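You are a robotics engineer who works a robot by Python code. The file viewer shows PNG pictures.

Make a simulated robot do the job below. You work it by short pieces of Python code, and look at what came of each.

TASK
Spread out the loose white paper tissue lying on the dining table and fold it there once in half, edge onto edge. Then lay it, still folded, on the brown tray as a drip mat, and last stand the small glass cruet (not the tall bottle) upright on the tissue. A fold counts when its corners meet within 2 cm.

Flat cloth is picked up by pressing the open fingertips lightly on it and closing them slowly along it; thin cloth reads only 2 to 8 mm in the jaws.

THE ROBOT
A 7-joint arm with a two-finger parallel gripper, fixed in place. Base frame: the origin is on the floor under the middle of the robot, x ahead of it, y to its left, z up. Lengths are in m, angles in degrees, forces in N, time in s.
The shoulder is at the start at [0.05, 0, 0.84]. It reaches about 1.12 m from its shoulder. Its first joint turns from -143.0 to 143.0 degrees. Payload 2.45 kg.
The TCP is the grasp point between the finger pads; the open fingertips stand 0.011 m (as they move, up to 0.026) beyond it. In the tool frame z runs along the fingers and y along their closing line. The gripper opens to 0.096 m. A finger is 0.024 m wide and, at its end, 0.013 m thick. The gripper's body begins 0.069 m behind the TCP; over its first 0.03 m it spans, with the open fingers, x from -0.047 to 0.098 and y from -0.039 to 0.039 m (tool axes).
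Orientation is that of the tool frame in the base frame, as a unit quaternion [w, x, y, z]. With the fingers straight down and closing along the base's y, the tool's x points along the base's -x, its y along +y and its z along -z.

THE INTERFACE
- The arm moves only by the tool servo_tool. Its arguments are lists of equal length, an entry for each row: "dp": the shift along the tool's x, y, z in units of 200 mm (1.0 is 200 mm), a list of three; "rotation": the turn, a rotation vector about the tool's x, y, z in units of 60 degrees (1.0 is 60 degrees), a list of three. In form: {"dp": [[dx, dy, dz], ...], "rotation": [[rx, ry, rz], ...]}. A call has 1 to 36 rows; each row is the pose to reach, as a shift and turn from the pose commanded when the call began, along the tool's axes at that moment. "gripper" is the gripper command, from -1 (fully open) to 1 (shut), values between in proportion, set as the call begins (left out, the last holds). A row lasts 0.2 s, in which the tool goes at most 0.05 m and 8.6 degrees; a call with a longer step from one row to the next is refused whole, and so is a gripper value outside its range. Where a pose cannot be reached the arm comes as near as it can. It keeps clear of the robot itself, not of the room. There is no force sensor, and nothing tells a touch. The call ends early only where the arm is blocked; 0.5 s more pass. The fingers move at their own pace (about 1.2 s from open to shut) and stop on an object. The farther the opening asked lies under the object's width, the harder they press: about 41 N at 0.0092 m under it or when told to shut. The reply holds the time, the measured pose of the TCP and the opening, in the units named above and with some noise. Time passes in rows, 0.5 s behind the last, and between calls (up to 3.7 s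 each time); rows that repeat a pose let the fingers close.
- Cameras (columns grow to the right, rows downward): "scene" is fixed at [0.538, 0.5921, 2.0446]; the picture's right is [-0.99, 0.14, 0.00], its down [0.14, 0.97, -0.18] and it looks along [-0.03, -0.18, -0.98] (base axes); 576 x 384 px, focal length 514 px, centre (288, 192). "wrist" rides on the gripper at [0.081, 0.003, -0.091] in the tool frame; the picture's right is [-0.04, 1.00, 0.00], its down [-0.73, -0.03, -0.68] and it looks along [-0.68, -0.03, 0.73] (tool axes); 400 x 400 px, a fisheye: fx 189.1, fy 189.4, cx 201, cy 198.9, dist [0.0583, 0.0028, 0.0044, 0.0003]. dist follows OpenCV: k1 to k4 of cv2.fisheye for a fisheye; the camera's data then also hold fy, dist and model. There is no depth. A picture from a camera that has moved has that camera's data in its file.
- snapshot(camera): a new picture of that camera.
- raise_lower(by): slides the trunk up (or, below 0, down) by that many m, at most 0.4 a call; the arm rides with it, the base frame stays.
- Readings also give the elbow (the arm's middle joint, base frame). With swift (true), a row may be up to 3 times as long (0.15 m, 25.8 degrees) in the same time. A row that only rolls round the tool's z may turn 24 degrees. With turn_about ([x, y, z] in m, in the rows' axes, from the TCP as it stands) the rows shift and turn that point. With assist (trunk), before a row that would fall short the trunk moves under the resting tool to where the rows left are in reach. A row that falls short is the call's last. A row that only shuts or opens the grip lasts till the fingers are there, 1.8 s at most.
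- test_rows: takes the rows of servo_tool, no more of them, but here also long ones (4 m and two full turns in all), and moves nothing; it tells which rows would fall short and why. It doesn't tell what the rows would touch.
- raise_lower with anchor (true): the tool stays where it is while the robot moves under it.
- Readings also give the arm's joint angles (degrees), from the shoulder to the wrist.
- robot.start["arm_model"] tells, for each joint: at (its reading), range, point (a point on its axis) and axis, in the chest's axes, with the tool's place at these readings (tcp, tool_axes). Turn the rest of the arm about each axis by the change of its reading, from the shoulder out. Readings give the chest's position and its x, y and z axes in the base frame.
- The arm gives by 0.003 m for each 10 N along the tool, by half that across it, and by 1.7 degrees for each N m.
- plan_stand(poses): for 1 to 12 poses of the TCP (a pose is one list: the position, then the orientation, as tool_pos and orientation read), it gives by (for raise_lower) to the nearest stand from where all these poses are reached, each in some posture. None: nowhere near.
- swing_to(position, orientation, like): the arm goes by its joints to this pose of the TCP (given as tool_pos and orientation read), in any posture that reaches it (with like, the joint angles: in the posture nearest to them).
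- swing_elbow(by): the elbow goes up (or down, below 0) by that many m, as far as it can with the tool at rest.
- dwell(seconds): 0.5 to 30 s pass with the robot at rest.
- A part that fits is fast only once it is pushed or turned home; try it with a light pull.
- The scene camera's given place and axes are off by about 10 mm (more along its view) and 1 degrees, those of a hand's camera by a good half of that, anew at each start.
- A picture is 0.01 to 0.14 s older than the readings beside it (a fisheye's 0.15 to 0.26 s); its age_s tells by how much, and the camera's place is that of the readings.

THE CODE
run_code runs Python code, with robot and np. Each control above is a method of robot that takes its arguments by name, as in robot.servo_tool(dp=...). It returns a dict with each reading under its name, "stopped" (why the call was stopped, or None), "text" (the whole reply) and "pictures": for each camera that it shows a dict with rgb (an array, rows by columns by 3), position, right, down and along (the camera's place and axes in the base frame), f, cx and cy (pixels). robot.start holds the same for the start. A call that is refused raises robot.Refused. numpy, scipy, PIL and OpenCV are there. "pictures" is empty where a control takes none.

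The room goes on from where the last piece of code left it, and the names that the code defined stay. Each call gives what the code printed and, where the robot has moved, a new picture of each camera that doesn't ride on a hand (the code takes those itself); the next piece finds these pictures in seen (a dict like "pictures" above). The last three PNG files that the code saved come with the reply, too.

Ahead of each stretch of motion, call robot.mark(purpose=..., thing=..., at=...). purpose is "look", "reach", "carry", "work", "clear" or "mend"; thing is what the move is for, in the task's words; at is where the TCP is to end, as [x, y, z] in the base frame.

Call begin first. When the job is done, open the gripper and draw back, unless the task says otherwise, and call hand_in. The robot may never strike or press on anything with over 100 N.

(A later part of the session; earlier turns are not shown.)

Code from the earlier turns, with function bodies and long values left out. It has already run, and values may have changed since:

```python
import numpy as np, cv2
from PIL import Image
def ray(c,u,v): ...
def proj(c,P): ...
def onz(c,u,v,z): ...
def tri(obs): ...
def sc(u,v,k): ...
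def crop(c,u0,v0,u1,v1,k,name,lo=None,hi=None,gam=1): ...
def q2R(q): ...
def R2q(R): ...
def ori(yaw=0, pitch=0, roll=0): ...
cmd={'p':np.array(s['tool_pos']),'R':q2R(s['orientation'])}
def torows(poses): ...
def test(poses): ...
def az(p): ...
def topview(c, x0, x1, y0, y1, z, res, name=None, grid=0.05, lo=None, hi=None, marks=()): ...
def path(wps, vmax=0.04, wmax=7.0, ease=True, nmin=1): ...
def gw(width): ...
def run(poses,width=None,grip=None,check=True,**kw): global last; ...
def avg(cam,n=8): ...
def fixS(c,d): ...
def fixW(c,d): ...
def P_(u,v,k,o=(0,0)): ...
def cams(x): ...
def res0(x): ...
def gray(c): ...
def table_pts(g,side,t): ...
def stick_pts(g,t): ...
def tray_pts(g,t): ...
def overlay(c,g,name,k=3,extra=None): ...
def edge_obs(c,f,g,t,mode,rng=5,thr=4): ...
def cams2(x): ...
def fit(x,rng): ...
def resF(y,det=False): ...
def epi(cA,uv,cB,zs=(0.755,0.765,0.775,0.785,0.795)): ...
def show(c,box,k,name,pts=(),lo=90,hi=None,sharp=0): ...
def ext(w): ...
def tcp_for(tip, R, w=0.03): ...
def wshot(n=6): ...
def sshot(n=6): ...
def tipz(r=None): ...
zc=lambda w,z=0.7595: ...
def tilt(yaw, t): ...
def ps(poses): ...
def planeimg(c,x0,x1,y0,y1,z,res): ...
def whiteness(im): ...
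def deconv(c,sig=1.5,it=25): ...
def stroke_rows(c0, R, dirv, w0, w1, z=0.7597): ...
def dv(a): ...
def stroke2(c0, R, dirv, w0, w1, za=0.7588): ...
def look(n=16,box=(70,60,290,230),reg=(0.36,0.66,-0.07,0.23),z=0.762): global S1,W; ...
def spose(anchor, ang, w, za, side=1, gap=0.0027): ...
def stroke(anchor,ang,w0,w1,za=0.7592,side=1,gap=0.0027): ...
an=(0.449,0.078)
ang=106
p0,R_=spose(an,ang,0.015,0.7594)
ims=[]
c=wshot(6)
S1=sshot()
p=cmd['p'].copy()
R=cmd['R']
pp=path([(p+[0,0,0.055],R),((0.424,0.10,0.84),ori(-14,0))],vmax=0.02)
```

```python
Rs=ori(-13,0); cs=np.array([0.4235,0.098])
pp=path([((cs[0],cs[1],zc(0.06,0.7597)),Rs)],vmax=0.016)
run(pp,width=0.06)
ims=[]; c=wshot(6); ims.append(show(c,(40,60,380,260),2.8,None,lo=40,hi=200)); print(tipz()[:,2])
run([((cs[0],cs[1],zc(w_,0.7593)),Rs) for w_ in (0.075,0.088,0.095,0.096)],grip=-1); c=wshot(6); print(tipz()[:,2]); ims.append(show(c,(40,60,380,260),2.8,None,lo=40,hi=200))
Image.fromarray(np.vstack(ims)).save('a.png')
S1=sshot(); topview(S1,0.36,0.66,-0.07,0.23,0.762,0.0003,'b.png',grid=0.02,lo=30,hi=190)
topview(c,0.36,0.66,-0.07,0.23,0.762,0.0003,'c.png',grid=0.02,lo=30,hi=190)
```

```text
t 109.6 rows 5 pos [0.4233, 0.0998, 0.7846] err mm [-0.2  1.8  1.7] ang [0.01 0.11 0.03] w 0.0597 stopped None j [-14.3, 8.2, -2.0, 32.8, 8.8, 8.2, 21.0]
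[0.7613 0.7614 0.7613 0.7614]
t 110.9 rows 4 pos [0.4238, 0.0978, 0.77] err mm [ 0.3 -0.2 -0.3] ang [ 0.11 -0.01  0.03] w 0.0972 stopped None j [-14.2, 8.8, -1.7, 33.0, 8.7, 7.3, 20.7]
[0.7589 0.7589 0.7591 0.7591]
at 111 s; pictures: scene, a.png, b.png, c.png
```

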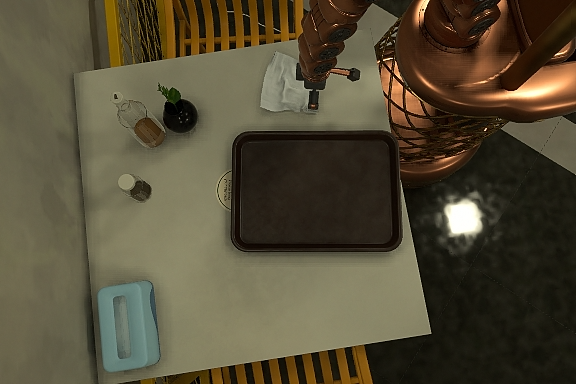

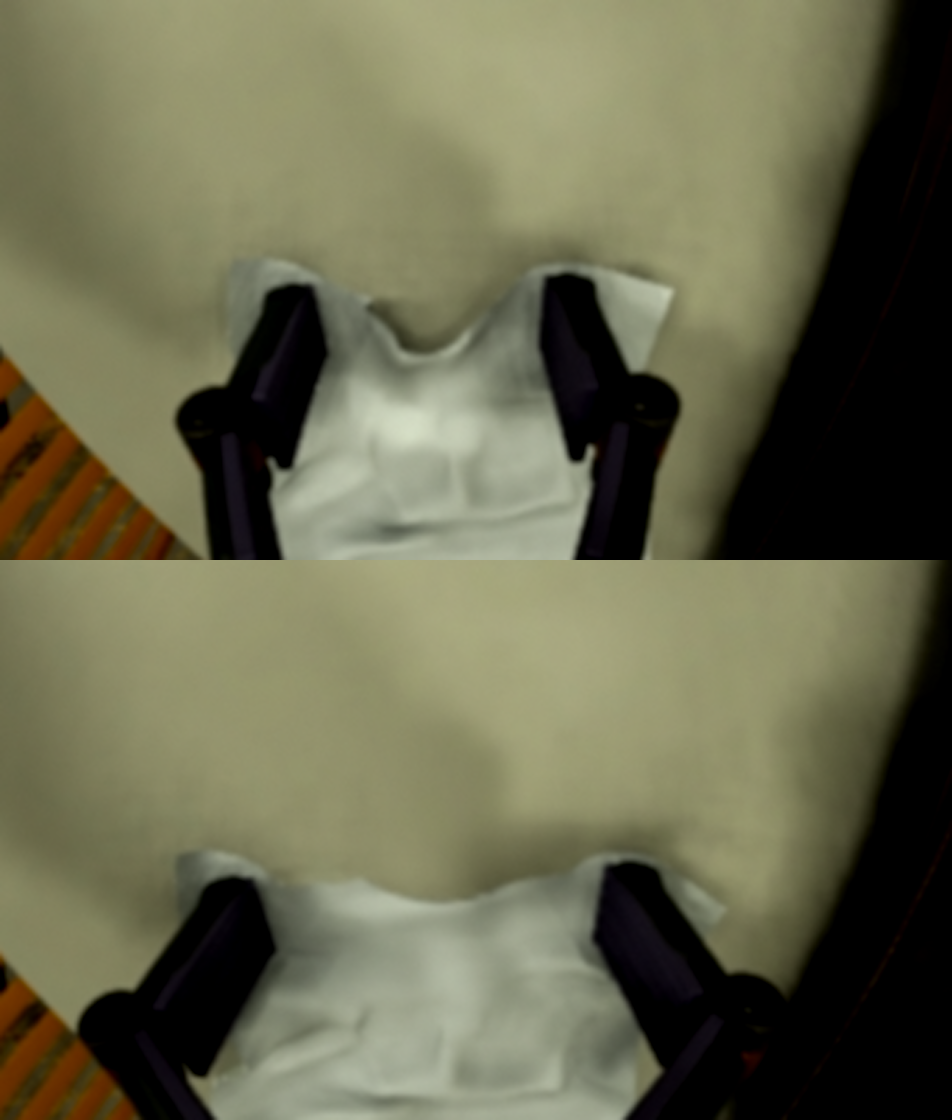

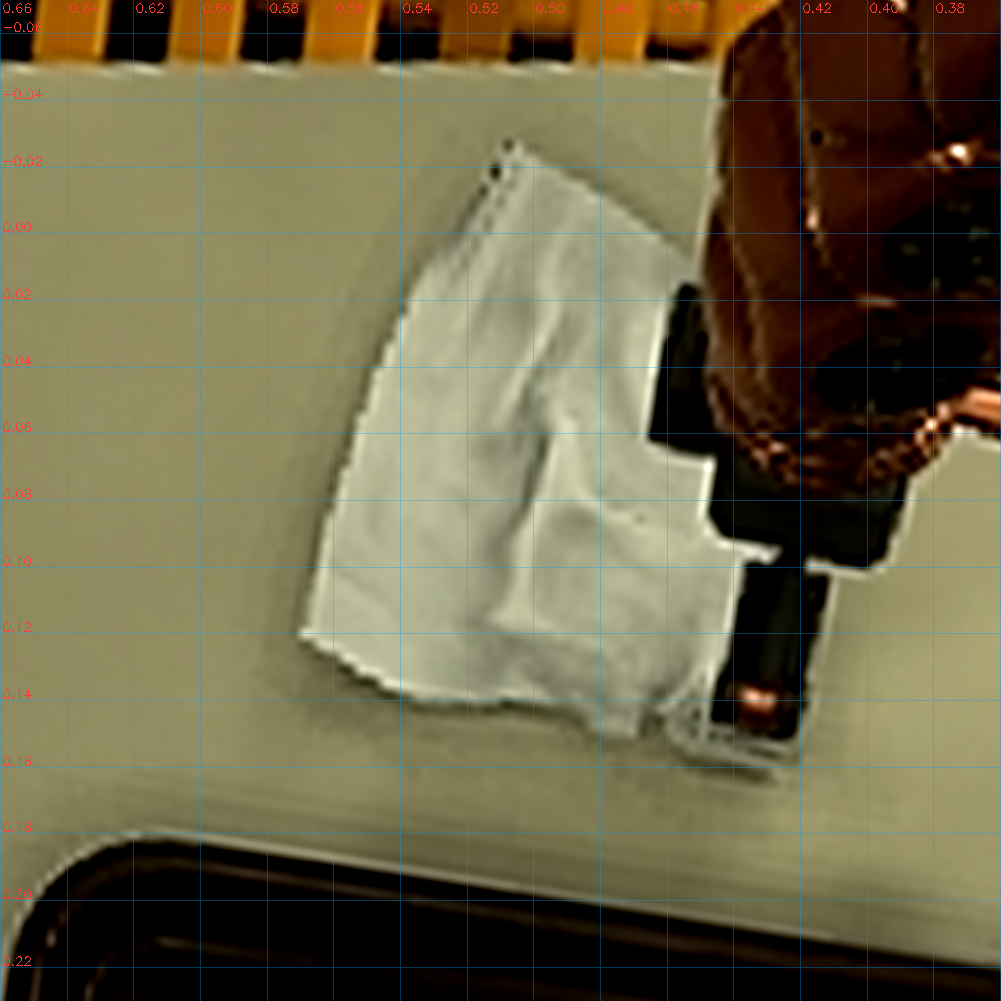

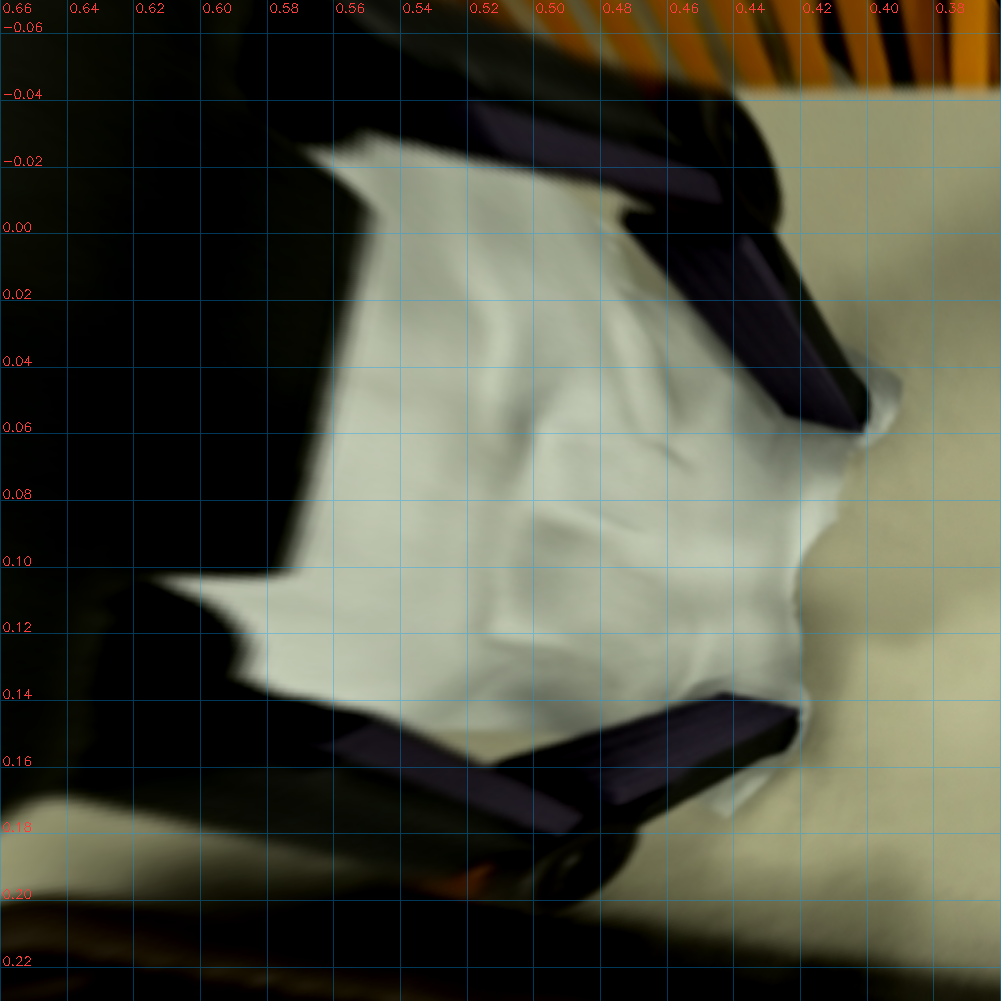

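```python
p=cmd['p'].copy()
robot.mark(purpose='work',thing='white paper tissue',at=[0.43,0.088,float(p[2])])
run(path([((0.43,0.088,p[2]),ori(-2,0))],vmax=0.006,wmax=4))
p=cmd['p'].copy(); R=cmd['R']
robot.mark(purpose='clear',thing='white paper tissue',at=[0.45,0.05,0.89])
pp=path([(p+[0,0,0.025],R),(p+[0.002,0,0.06],R),((0.455,0.05,0.895),ori(20,0))],vmax=0.018)
run(pp)
look(box=(110,60,330,230))
```

```text
t 112.1 rows 4 pos [0.4288, 0.089, 0.7704] err mm [-1.2  1.   0.1] ang [ 0.46 -0.12 -0.18] w 0.0967 stopped None j [-12.9, 8.9, -0.4, 32.8, 2.8, 7.4, 12.9]
t 114.6 rows 10 pos [0.4533, 0.0503, 0.8933] err mm [-1.7  0.3 -1.7] ang [ 0.15 -0.21  0.04] w 0.0954 stopped None j [-8.9, 4.8, 3.8, 29.4, -9.8, 16.0, -6.5]
cam [0.377 0.028 0.988]
at 115 s; pictures: scene, a.png, b.png, c.png
```

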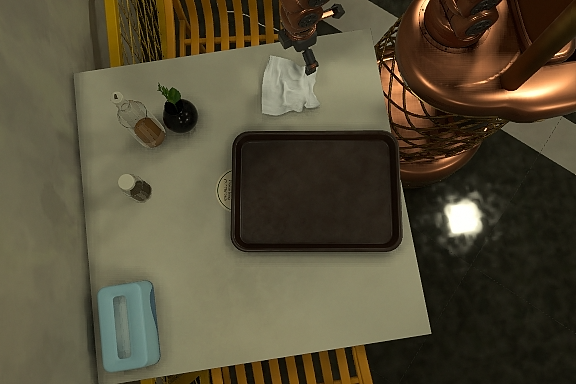

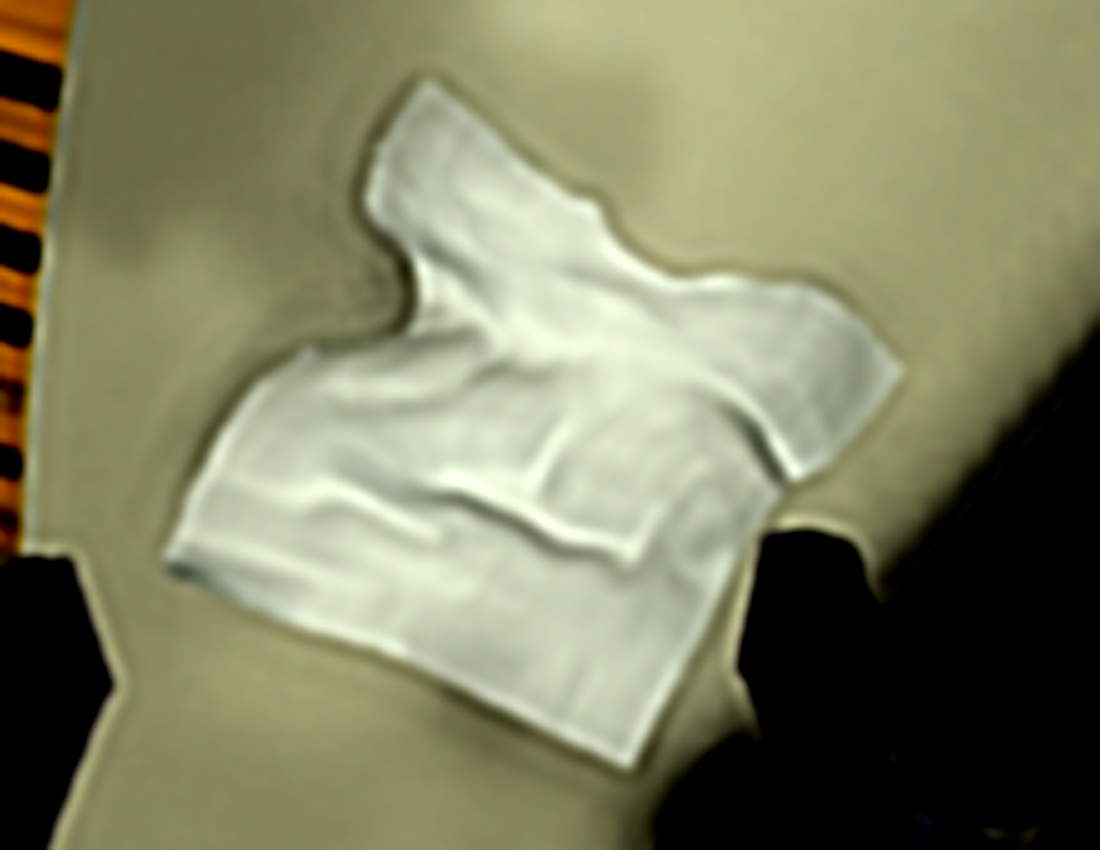

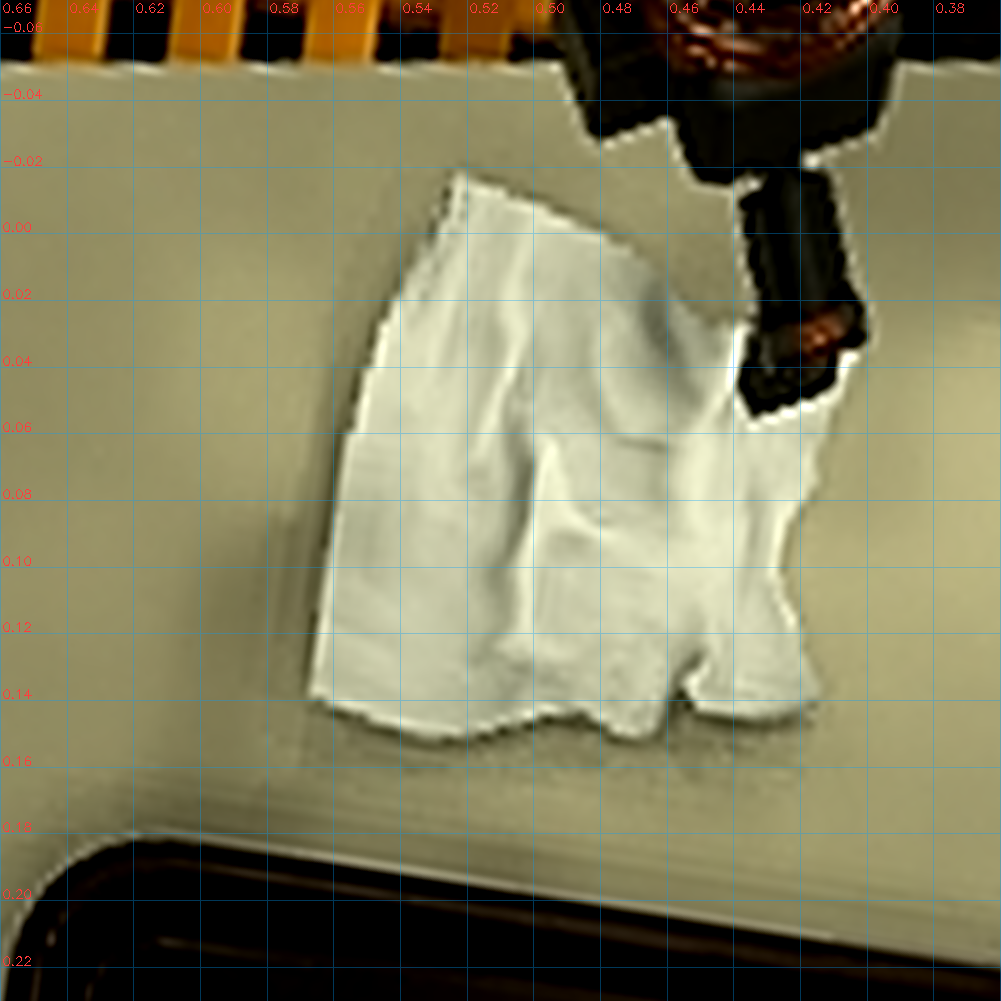

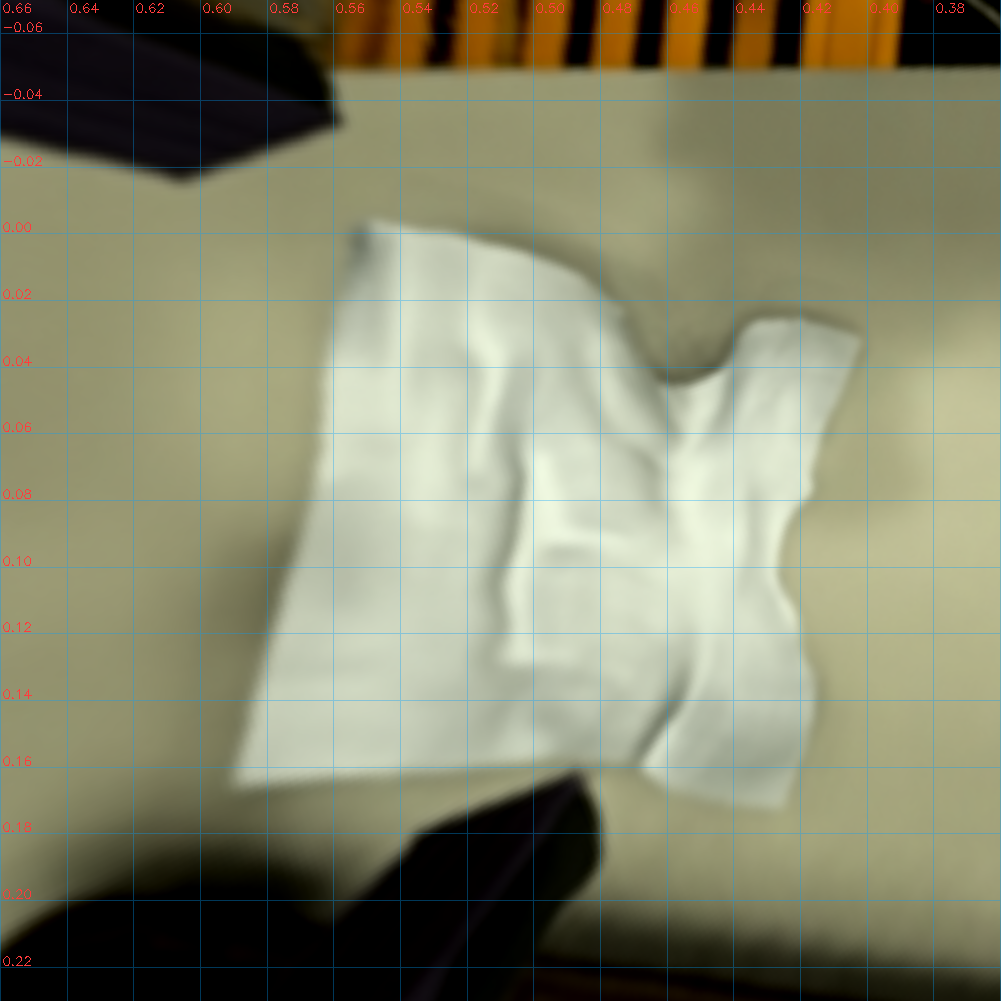

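```python
Rs=ori(83,0); cs=np.array([0.482,0.087])
robot.mark(purpose='work',thing='white paper tissue',at=[cs[0],cs[1],zc(0.07)])
pp=path([((cs[0],cs[1]-0.003,0.825),Rs),((cs[0],cs[1],zc(0.07,0.7598)),Rs)],vmax=0.022,wmax=8)
run(pp,width=0.07)
ims=[]; c=wshot(6); ims.append(show(c,(20,20,380,240),2.8,None,lo=40,hi=200)); print(tipz()[:,2]); cA=c
run([((cs[0],cs[1],zc(w_,0.7594)),Rs) for w_ in (0.082,0.088)],width=0.088); c=wshot(6); print(tipz()[:,2]); ims.append(show(c,(20,20,380,240),2.8,None,lo=40,hi=200))
Image.fromarray(np.vstack(ims)).save('a.png')
topview(cA,0.36,0.66,-0.07,0.23,0.762,0.0003,'b.png',grid=0.02,lo=30,hi=190)
topview(c,0.36,0.66,-0.07,0.23,0.762,0.0003,'c.png',grid=0.02,lo=30,hi=190)
```

```text
t 117.6 rows 13 pos [0.4813, 0.0878, 0.7805] err mm [-0.7  0.8  0.1] ang [ 0.24 -0.1   0.03] w 0.0706 stopped None j [-16.5, 10.1, 10.5, 29.4, -32.6, 11.6, -49.8]
[0.7601 0.76   0.7601 0.76  ]
t 122.9 rows 2 pos [0.482, 0.0869, 0.7747] err mm [ 0.  -0.1  0.8] ang [0.25 0.07 0.03] w 0.0895 stopped None j [-16.4, 10.4, 10.4, 29.4, -32.6, 11.3, -49.8]
[0.7608 0.7607 0.761  0.7609]
at 127 s; pictures: scene, a.png, b.png, c.png
```

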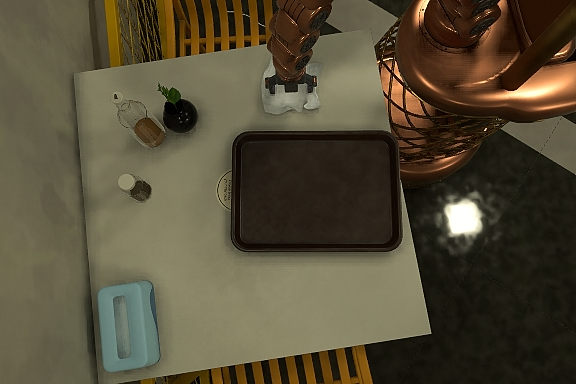

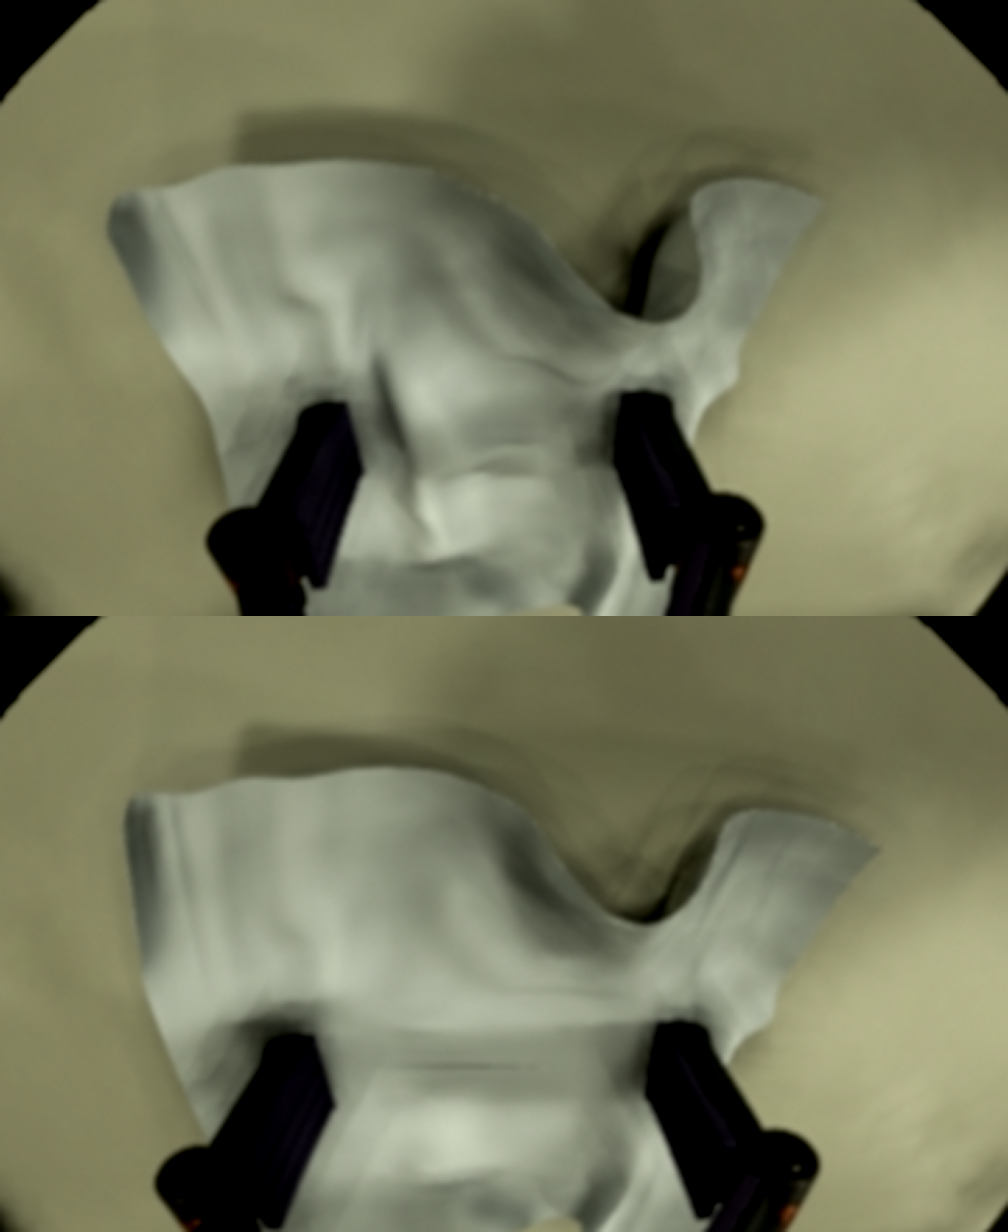

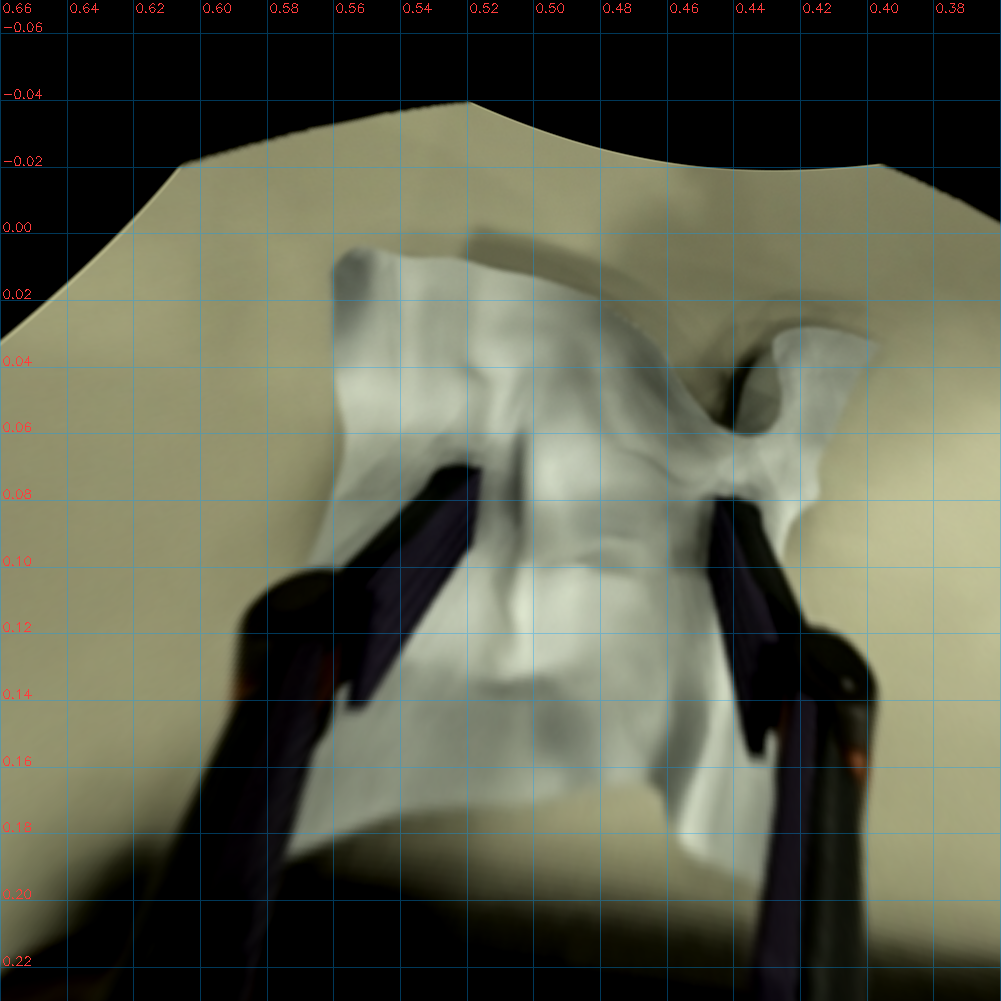

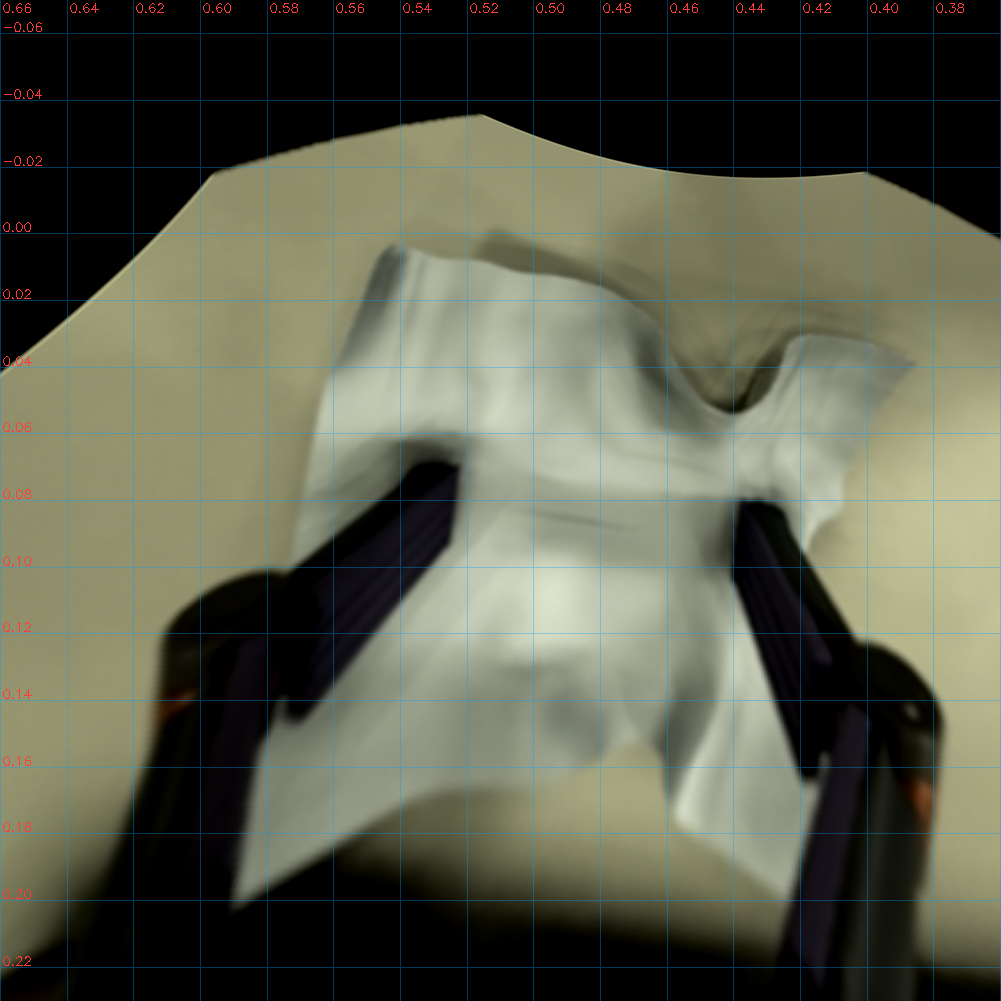

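```python
p=cmd['p'].copy(); R=cmd['R']
robot.mark(purpose='clear',thing='white paper tissue',at=[0.475,0.04,0.88])
pp=path([(p+[0,0,0.025],R),(p+[0,-0.002,0.06],R),((0.472,0.04,0.885),ori(76,0))],vmax=0.018)
run(pp)
look(box=(80,80,300,250))
```

```text
t 130.3 rows 9 pos [0.472, 0.0405, 0.8834] err mm [ 0.   0.5 -1.6] ang [ 0.05 -0.25 -0.22] w 0.0876 stopped None j [-12.8, 5.5, 12.9, 28.5, -31.8, 17.3, -50.1]
cam [ 0.445 -0.035  0.979]
at 130 s; pictures: scene, a.png, b.png, c.png
```

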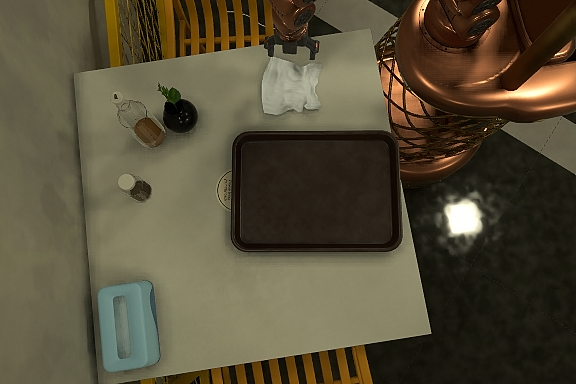

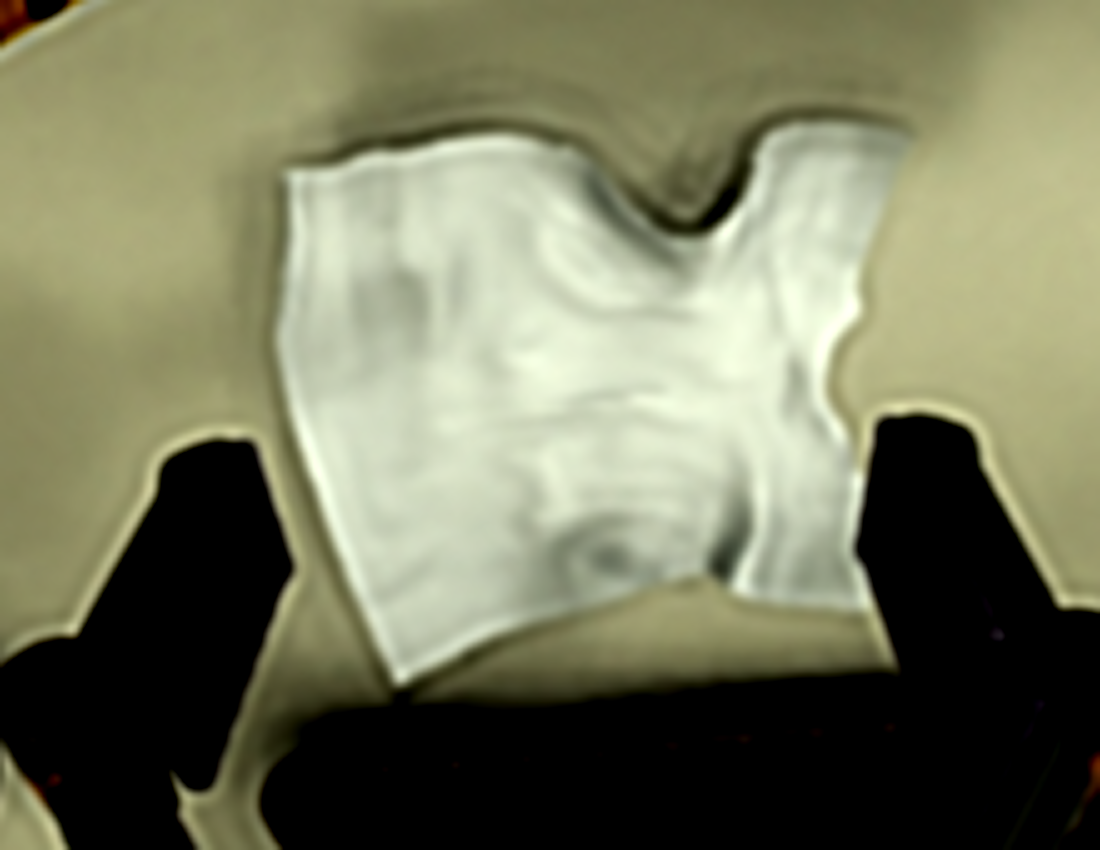

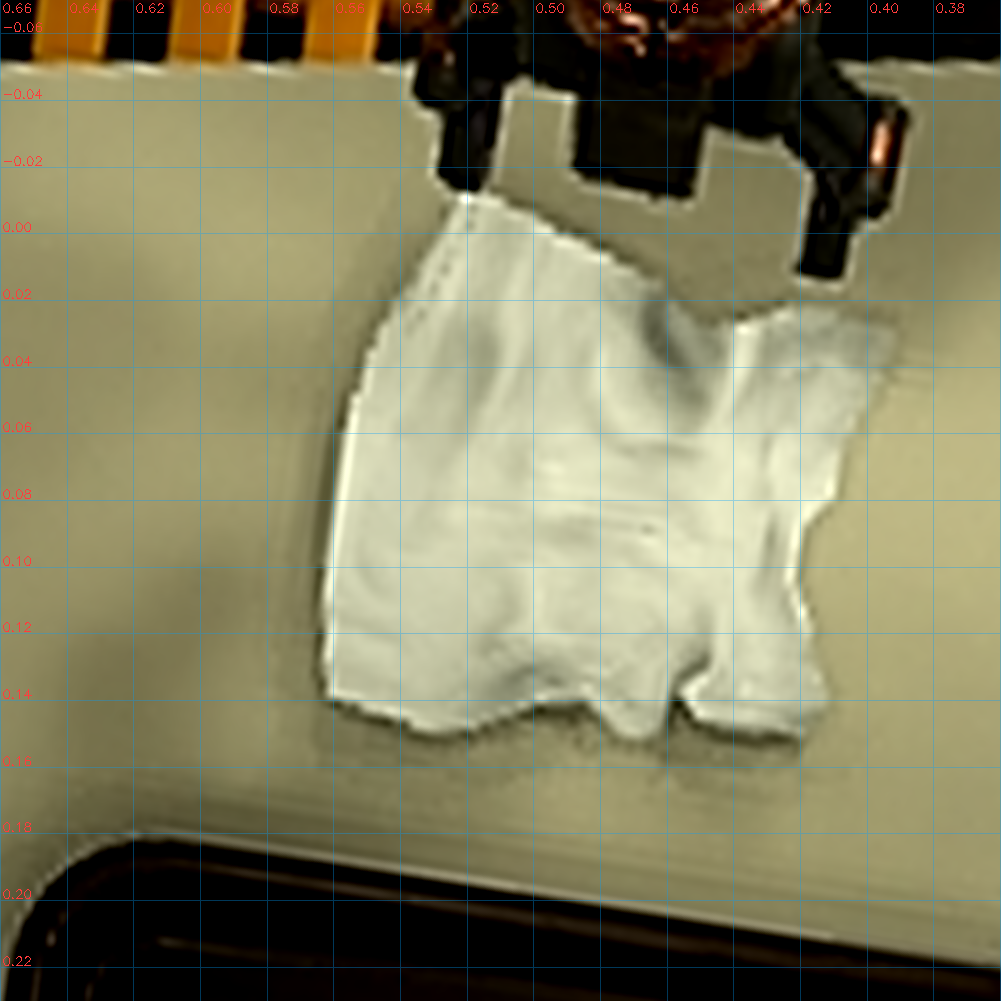

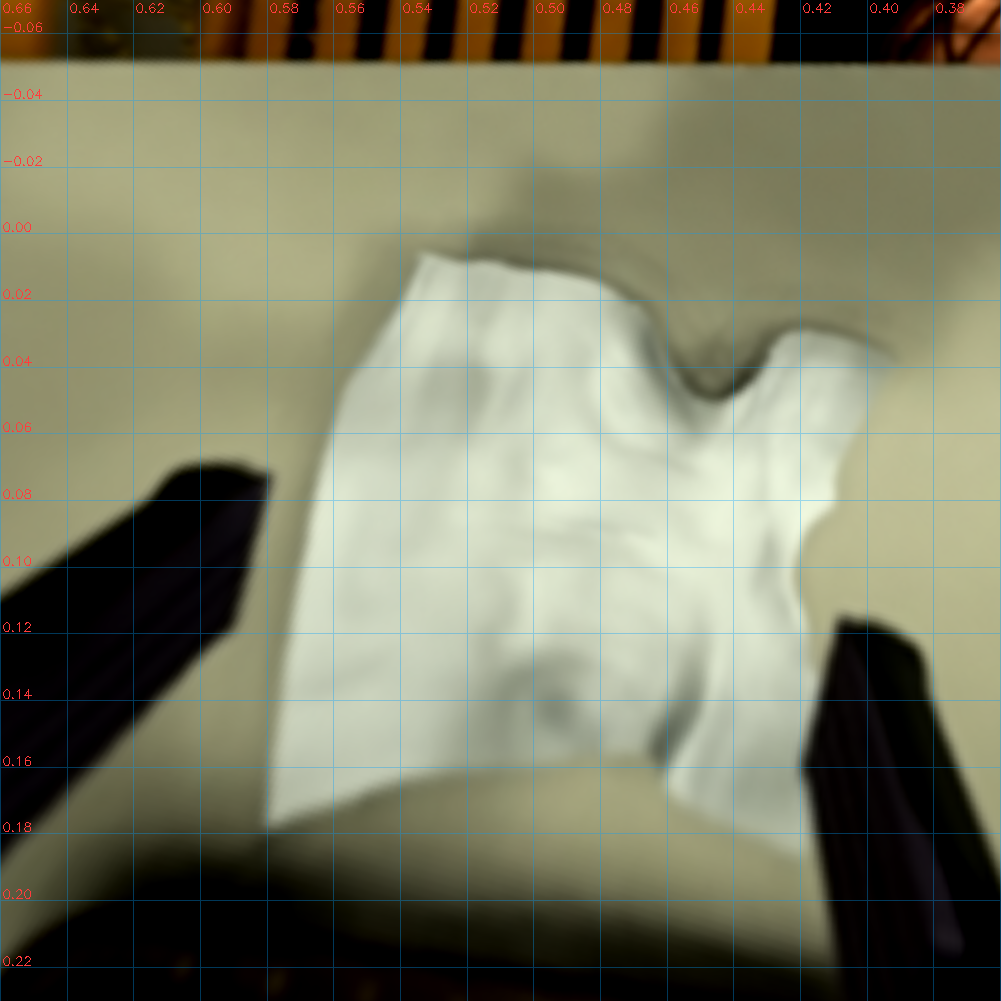

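```python
Rs=ori(88,0); cs=np.array([0.4455,0.102])
robot.mark(purpose='work',thing='white paper tissue',at=[cs[0],cs[1],zc(0.03)])
pp=path([((cs[0],cs[1]-0.003,0.82),Rs),((cs[0],cs[1],zc(0.03,0.7598)),Rs)],vmax=0.022,wmax=8)
run(pp,width=0.03)
ims=[]; c=wshot(8); ims.append(show(deconv(c,it=6),(110,90,310,220),5,None,lo=40,hi=200)); print(tipz()); cA=c
run([((cs[0]-0.009,cs[1],zc(0.048,0.7597)),Rs)]*2,width=0.048); c=wshot(8); print(tipz()[:,2]); ims.append(show(deconv(c,it=6),(110,90,310,220),5,None,lo=40,hi=200))
Image.fromarray(np.vstack(ims)).save('a.png')
topview(cA,0.36,0.66,-0.07,0.23,0.762,0.0003,'b.png',grid=0.02,lo=30,hi=190)
topview(c,0.36,0.66,-0.07,0.23,0.762,0.0003,'c.png',grid=0.02,lo=30,hi=190)
```

```text
t 132.2 rows 8 pos [0.447, 0.1027, 0.7858] err mm [1.5 0.7 0.3] ang [-0.24  0.09 -0.27] w 0.0304 stopped None j [-17.7, 8.7, 9.1, 31.3, -32.4, 10.5, -49.8]
[[0.4626 0.114  0.76  ]
 [0.4617 0.09   0.7601]
 [0.4322 0.1152 0.7601]
 [0.4313 0.0912 0.7602]]
t 133.8 rows 2 pos [0.4357, 0.1017, 0.7859] err mm [-0.8 -0.3  1.7] ang [-0.01 -0.32  0.06] w 0.0463 stopped None j [-17.5, 8.4, 8.4, 32.0, -32.3, 9.8, -49.2]
[0.7613 0.7613 0.7611 0.7611]
at 134 s; pictures: scene, a.png, b.png, c.png
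```

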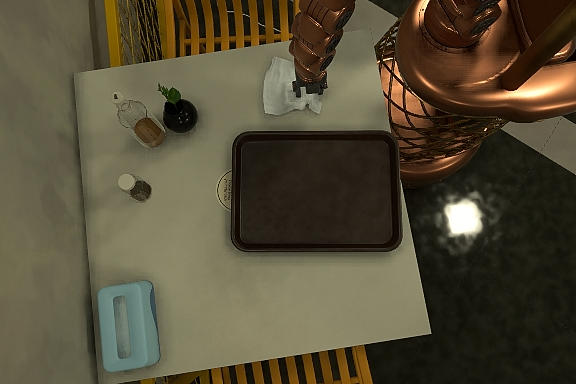

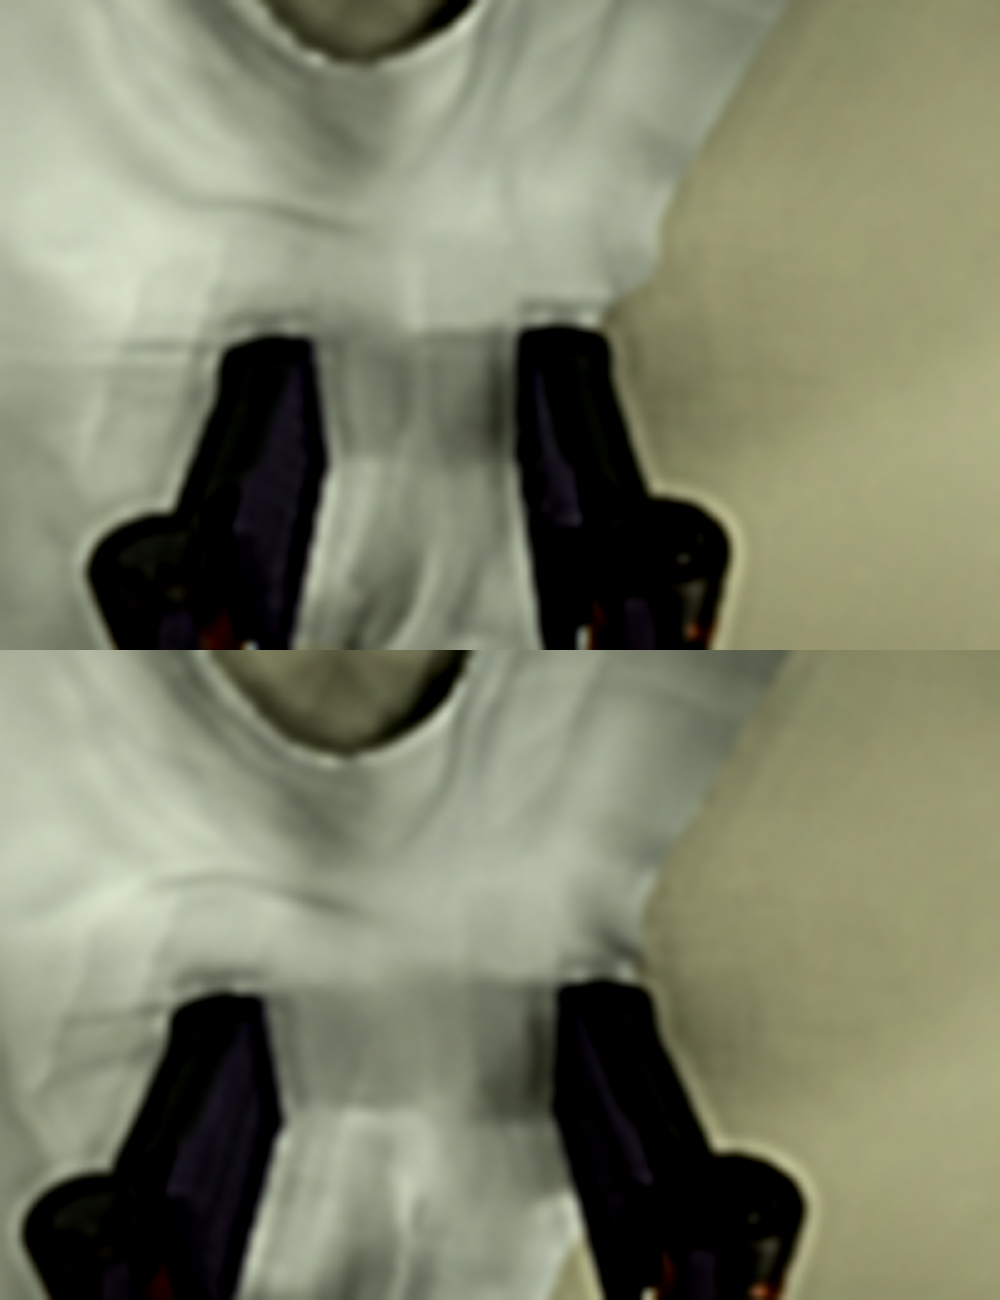

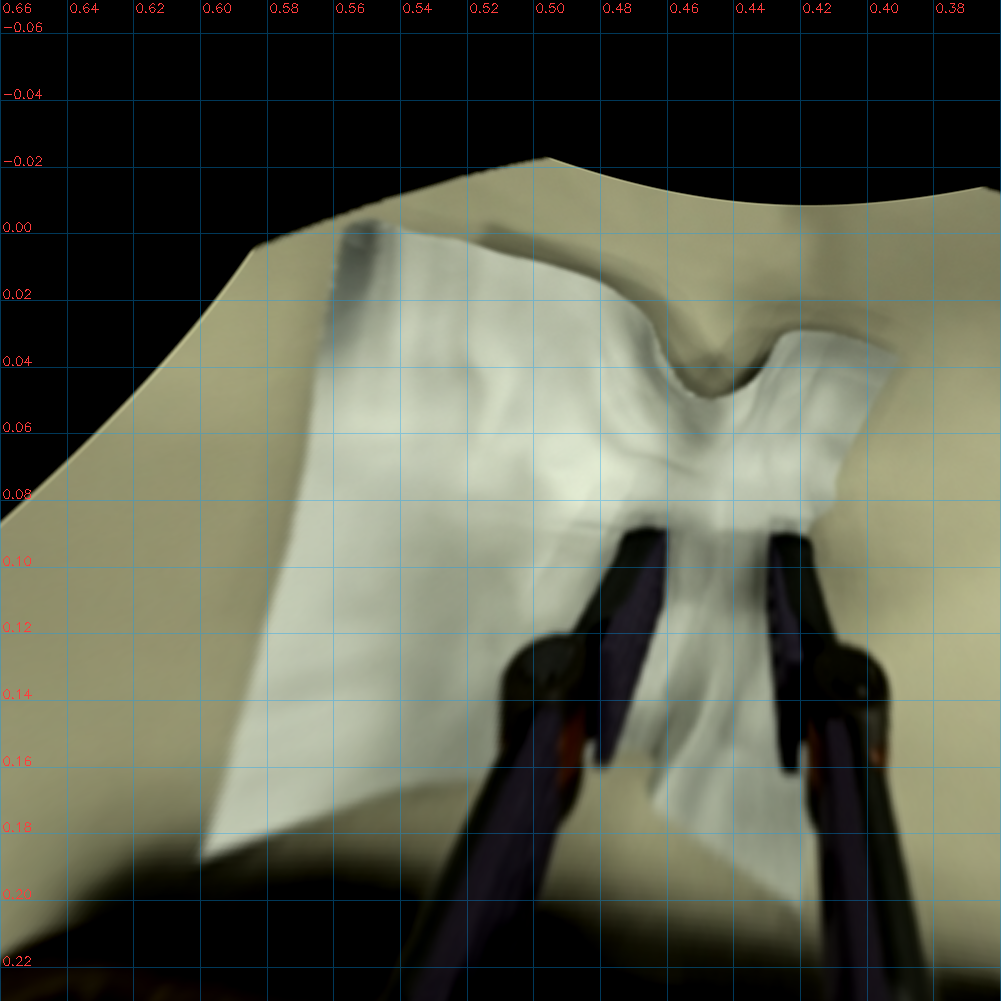

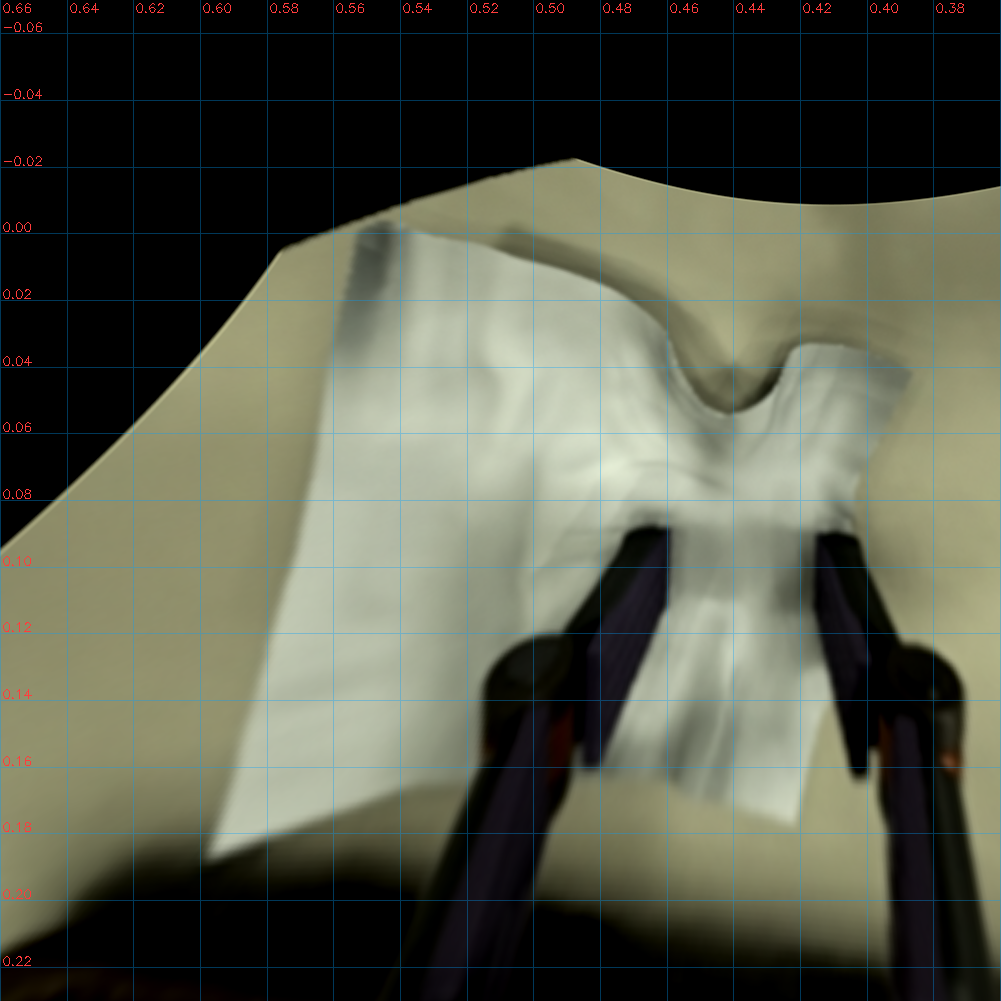

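```python
p=cmd['p'].copy(); R=cmd['R']
robot.mark(purpose='clear',thing='white paper tissue',at=[0.455,0.04,0.875])
pp=path([(p+[0,0,0.025],R),(p+[0.003,-0.006,0.055],R),((0.455,0.035,0.875),ori(78,0))],vmax=0.02)
run(pp)
look(box=(80,80,300,250))
```

```text
t 136.2 rows 9 pos [0.4531, 0.0364, 0.8738] err mm [-1.9  1.4 -1.2] ang [ 0.02  0.16 -0.02] w 0.0484 stopped None j [-11.3, 5.1, 13.2, 29.8, -34.2, 16.5, -50.2]
cam [ 0.43  -0.042  0.97 ]
at 136 s; pictures: scene, a.png, b.png, c.png
```

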